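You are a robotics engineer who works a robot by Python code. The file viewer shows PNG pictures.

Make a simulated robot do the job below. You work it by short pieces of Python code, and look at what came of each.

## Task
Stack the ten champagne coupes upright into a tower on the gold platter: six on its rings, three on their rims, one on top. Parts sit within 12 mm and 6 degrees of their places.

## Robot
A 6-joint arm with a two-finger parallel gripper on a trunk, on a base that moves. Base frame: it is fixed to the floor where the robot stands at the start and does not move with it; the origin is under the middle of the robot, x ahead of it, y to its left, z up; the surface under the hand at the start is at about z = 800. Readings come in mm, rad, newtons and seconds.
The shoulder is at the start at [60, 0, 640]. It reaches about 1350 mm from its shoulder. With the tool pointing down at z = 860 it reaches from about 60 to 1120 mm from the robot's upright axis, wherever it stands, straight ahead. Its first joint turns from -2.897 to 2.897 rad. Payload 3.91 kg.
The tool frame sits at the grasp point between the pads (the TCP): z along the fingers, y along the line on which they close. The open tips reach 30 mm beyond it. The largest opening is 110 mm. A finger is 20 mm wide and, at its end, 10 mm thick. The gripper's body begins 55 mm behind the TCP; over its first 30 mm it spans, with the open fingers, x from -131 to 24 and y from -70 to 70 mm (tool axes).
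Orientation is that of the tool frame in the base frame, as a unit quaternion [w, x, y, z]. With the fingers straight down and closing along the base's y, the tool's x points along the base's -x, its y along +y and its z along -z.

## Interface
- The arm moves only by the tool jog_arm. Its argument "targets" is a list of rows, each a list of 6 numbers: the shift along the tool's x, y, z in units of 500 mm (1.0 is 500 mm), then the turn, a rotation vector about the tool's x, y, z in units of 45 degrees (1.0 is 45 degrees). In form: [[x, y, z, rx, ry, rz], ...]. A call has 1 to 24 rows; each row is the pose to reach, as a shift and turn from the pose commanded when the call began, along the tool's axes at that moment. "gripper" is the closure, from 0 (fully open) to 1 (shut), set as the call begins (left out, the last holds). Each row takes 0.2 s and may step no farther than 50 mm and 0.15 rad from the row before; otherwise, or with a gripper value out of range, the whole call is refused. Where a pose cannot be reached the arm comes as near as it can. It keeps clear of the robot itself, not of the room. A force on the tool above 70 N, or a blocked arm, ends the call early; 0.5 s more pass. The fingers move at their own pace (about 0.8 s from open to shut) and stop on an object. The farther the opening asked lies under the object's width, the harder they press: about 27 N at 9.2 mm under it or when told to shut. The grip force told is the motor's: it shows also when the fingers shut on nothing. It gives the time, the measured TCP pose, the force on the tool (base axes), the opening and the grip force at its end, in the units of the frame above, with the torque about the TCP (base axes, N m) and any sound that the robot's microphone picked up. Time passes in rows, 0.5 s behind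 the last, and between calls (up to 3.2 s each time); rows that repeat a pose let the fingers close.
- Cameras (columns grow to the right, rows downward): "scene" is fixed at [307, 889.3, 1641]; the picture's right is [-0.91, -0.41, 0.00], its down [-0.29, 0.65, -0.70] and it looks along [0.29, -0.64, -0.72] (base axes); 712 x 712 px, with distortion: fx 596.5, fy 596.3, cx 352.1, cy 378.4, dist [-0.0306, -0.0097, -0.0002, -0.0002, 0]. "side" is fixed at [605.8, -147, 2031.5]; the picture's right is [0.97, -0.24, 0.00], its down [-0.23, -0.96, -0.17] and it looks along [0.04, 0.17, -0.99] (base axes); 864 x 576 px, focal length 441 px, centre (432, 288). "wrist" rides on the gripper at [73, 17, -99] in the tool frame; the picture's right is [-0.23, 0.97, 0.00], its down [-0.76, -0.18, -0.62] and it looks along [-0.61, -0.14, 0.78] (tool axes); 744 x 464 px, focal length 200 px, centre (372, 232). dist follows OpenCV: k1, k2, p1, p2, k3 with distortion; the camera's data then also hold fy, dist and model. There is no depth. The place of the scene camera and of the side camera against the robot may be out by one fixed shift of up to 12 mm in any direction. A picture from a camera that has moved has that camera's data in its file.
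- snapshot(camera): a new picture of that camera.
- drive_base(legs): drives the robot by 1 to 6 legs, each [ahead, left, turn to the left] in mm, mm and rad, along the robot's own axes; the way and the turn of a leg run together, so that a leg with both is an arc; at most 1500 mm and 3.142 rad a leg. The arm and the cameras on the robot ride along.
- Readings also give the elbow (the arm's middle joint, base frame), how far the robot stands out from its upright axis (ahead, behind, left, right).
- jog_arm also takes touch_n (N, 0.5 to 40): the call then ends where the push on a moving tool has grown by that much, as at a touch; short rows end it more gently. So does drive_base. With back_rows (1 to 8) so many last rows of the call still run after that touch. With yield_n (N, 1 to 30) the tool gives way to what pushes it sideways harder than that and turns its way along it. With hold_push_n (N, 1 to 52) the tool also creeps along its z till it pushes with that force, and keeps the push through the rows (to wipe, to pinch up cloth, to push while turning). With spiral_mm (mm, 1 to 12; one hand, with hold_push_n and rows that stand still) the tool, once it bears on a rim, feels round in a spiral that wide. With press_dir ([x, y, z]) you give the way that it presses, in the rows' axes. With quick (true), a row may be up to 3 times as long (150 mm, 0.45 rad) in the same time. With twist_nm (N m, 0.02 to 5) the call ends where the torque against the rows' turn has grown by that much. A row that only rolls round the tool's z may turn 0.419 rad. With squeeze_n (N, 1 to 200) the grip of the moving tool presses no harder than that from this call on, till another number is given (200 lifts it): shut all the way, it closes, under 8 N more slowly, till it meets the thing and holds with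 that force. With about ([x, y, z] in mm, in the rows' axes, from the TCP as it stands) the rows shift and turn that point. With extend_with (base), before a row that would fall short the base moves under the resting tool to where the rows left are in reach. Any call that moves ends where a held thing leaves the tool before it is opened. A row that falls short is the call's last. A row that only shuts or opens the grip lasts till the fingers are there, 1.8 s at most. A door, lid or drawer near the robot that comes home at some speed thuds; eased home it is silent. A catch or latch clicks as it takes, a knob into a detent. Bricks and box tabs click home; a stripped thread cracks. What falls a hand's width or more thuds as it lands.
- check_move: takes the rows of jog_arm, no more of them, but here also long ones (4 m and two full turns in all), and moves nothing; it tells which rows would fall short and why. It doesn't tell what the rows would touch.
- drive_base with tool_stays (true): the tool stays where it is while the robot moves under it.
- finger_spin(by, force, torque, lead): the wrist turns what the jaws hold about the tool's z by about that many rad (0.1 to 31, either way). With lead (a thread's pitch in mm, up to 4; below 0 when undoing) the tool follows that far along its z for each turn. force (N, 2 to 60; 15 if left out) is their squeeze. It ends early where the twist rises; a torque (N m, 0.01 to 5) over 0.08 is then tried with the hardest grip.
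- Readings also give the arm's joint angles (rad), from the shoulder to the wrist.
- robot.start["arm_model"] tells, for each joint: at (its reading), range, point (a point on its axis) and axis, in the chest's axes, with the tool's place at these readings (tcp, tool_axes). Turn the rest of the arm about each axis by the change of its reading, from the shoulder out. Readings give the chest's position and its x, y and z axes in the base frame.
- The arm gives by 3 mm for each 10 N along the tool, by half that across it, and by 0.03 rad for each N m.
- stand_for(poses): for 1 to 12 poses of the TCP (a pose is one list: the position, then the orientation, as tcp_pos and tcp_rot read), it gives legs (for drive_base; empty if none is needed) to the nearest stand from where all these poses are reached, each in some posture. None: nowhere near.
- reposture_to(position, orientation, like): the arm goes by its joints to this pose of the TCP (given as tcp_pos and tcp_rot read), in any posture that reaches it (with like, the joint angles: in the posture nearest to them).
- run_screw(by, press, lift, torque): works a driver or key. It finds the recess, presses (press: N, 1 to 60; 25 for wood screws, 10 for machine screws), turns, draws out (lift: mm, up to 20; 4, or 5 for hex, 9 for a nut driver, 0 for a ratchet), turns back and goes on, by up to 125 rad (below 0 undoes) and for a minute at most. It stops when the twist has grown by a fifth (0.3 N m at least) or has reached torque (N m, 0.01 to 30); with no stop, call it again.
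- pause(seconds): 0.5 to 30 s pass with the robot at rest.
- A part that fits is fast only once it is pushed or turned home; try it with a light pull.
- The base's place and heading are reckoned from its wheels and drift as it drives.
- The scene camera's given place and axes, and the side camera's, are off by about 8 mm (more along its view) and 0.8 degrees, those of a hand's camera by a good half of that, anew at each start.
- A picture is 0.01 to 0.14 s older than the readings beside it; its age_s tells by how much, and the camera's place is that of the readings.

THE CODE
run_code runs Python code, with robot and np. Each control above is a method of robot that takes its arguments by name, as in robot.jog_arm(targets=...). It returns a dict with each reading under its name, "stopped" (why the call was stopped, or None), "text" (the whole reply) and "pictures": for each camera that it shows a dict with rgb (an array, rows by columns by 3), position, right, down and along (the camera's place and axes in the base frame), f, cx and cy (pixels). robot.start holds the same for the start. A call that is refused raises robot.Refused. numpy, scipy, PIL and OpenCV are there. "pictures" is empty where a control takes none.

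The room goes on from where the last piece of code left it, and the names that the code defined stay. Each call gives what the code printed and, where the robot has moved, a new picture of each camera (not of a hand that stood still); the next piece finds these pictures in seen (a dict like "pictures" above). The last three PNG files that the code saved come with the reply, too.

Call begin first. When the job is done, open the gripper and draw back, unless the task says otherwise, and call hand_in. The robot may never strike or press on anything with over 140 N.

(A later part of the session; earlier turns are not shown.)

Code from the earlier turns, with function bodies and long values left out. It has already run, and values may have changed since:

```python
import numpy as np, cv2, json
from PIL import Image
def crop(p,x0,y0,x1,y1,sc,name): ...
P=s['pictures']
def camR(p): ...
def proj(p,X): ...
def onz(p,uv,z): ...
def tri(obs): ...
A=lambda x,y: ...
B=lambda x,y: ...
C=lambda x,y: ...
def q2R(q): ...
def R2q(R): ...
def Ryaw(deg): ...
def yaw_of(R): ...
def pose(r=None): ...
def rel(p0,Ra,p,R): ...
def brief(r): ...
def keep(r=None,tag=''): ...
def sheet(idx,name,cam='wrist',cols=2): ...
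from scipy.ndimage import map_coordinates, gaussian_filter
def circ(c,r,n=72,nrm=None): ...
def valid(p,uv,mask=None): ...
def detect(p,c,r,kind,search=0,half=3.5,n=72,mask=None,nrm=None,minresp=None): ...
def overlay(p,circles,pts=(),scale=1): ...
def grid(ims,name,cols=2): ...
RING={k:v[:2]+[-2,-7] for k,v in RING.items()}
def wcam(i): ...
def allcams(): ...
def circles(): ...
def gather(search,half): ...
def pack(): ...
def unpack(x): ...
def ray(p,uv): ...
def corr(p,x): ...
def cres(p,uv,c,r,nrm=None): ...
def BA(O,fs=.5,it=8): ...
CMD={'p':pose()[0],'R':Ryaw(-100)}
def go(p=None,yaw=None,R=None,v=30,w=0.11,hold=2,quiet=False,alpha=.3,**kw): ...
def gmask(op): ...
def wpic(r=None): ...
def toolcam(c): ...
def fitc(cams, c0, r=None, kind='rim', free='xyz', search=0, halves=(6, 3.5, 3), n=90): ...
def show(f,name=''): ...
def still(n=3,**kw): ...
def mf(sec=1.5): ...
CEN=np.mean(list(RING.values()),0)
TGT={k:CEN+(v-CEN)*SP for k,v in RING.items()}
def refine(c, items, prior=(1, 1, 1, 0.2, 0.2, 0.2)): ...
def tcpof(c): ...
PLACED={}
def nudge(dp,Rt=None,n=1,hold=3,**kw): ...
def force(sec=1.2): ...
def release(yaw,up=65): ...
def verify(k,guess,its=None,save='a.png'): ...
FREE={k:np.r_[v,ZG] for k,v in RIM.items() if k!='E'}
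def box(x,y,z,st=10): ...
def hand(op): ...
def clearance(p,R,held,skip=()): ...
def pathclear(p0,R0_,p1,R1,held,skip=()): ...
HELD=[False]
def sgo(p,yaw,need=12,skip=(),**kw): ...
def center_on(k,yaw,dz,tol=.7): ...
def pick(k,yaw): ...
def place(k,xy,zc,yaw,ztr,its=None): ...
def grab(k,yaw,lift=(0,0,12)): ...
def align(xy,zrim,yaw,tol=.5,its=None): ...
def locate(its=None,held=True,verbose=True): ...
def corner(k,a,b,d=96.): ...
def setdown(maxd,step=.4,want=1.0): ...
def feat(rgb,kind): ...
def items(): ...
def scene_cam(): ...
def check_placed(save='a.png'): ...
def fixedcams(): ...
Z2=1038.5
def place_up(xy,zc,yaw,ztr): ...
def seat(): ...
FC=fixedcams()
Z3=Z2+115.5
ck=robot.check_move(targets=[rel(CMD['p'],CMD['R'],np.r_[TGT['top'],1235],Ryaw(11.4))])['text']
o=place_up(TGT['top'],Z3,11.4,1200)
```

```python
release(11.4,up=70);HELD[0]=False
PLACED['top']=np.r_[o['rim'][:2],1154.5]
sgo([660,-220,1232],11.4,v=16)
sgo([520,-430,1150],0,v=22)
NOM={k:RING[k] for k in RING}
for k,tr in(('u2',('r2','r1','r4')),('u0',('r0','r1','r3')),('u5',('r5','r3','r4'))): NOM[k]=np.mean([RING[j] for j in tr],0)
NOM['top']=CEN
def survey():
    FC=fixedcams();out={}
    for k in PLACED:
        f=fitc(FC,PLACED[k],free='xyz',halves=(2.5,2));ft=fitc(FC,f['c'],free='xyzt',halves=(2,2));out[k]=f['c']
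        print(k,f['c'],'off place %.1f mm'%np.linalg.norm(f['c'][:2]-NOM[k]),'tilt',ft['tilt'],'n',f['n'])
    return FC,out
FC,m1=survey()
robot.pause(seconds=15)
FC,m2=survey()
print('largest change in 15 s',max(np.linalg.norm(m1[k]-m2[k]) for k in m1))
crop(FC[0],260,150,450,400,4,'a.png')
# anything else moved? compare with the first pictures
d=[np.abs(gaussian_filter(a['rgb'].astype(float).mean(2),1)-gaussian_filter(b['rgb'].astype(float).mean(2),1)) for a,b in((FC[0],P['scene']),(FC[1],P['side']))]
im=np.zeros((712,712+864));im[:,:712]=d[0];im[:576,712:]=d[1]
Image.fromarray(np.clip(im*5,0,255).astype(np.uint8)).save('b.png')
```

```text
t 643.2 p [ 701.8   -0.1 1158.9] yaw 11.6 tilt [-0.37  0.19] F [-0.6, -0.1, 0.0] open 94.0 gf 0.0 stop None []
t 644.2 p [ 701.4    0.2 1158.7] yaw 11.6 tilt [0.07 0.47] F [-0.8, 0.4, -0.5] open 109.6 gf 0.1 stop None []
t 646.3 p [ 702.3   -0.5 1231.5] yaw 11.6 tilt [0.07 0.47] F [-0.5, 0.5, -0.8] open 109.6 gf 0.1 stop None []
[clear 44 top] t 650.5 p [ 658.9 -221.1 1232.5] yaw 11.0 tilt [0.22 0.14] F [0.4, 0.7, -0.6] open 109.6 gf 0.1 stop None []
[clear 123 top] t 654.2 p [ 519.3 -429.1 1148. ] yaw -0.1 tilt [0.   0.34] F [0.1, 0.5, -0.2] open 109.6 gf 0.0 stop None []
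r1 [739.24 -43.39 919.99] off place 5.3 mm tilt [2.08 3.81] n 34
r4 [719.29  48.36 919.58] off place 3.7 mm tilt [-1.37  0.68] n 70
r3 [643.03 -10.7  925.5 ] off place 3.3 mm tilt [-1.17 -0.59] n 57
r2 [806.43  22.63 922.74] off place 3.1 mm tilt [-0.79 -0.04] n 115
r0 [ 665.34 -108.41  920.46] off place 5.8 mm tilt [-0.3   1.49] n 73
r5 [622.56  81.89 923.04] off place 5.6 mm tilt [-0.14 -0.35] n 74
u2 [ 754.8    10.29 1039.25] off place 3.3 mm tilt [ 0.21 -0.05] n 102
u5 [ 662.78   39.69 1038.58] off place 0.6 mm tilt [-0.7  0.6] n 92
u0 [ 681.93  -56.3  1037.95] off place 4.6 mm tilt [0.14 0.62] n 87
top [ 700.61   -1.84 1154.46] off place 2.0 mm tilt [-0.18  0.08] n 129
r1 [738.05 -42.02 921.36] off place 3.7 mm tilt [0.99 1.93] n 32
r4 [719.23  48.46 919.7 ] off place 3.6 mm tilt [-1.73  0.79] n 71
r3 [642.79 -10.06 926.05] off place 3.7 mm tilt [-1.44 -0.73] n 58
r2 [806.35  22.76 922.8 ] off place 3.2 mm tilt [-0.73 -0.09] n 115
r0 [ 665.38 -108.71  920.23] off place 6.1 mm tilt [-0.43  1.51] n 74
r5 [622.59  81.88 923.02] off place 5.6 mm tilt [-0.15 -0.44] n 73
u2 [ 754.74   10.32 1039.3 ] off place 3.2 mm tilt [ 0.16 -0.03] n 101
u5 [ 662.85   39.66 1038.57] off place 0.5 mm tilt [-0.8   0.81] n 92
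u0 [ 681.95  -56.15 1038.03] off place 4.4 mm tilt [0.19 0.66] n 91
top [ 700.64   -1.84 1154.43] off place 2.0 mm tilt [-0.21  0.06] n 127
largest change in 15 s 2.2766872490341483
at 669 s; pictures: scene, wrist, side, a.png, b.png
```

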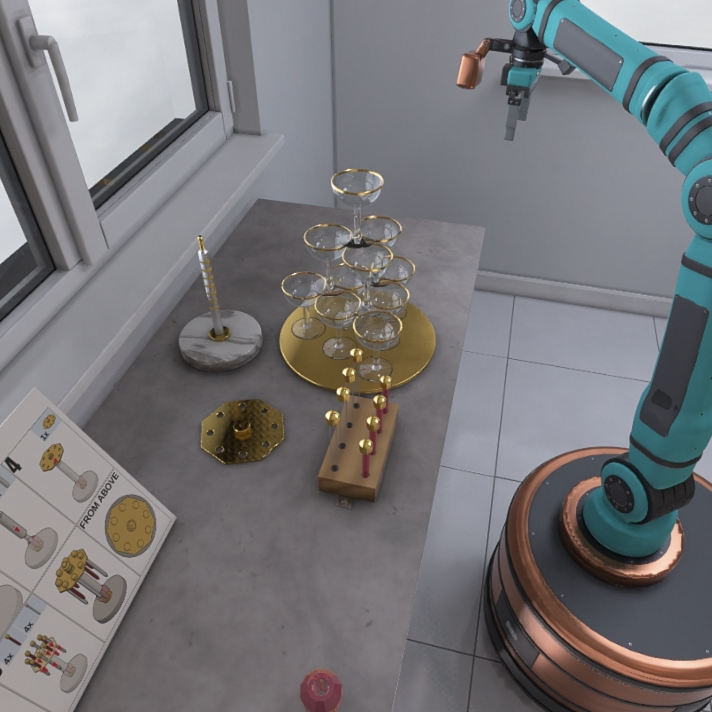

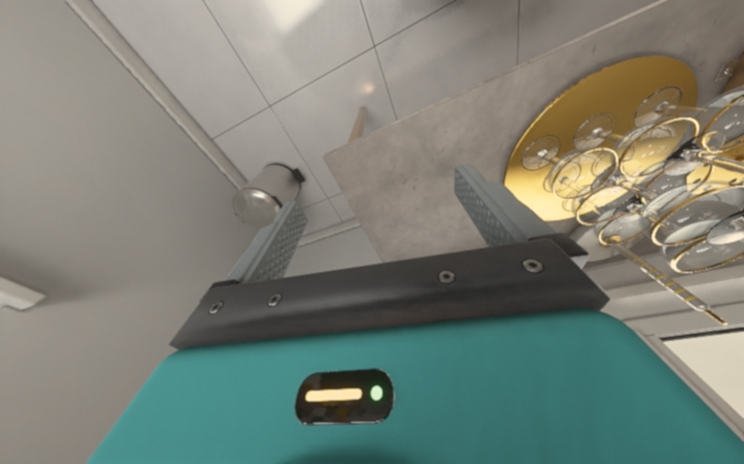

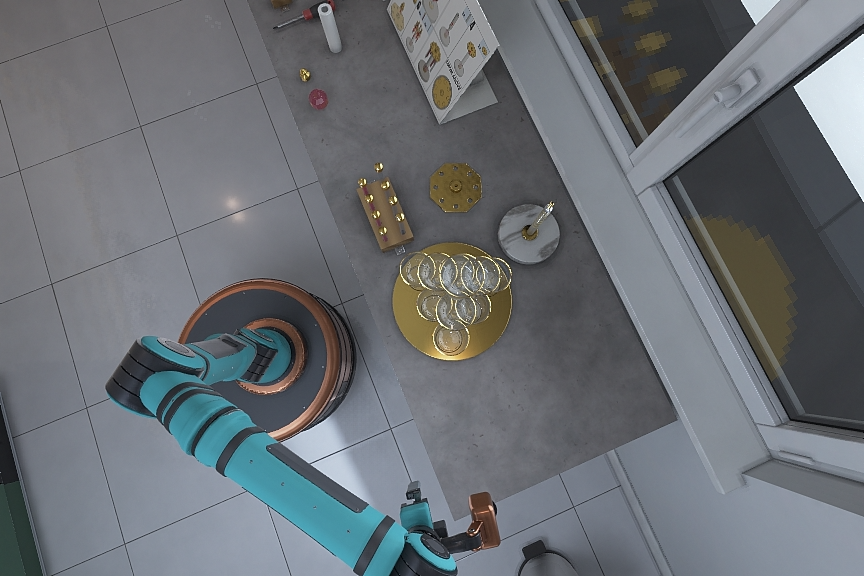

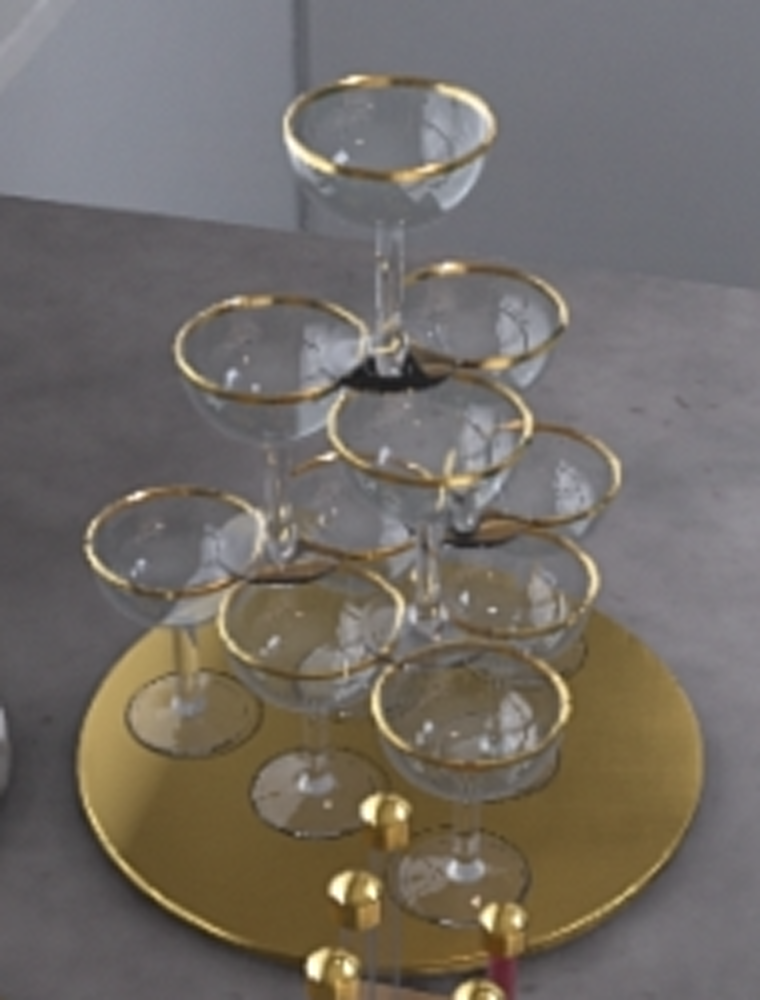

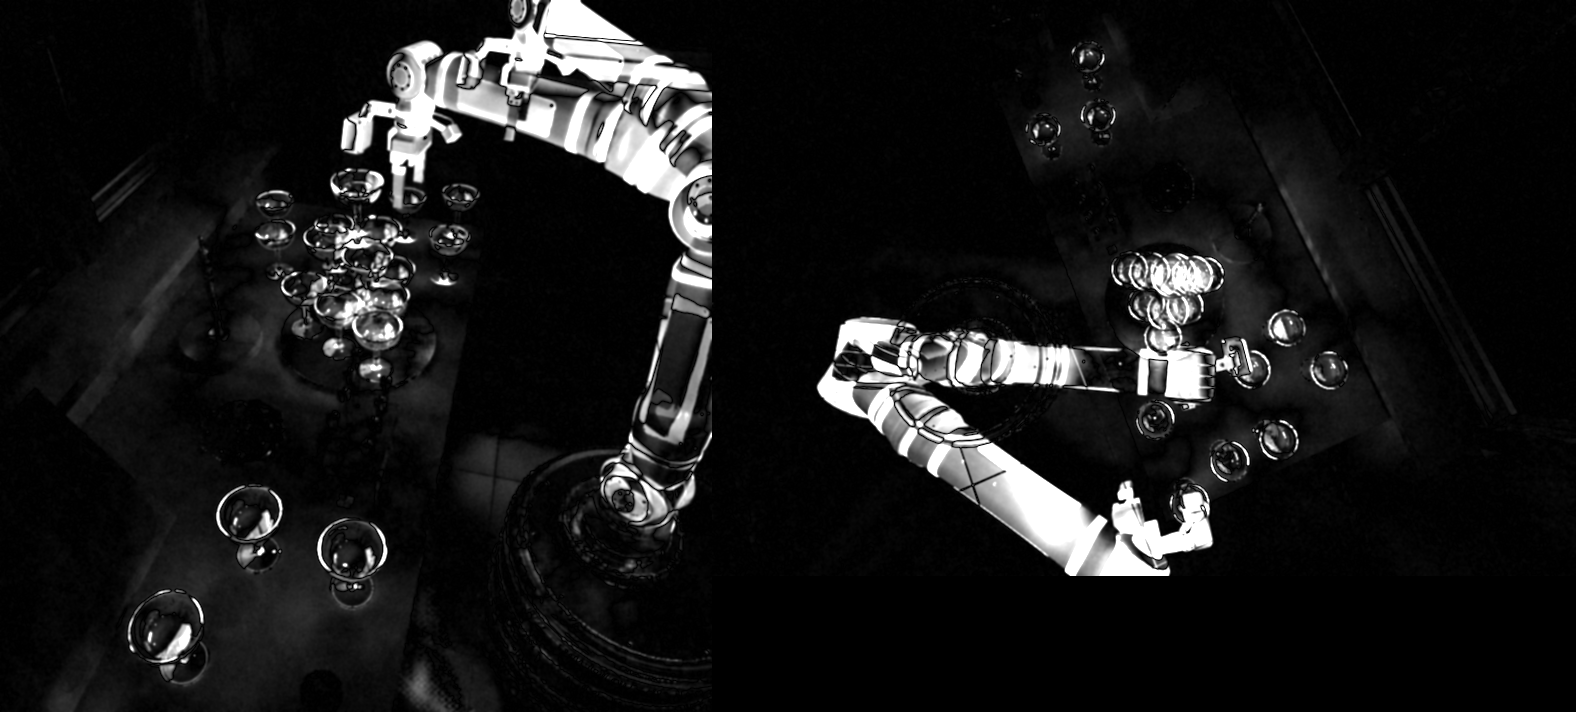

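Request:
hand_in()

```text
Handed in.
```

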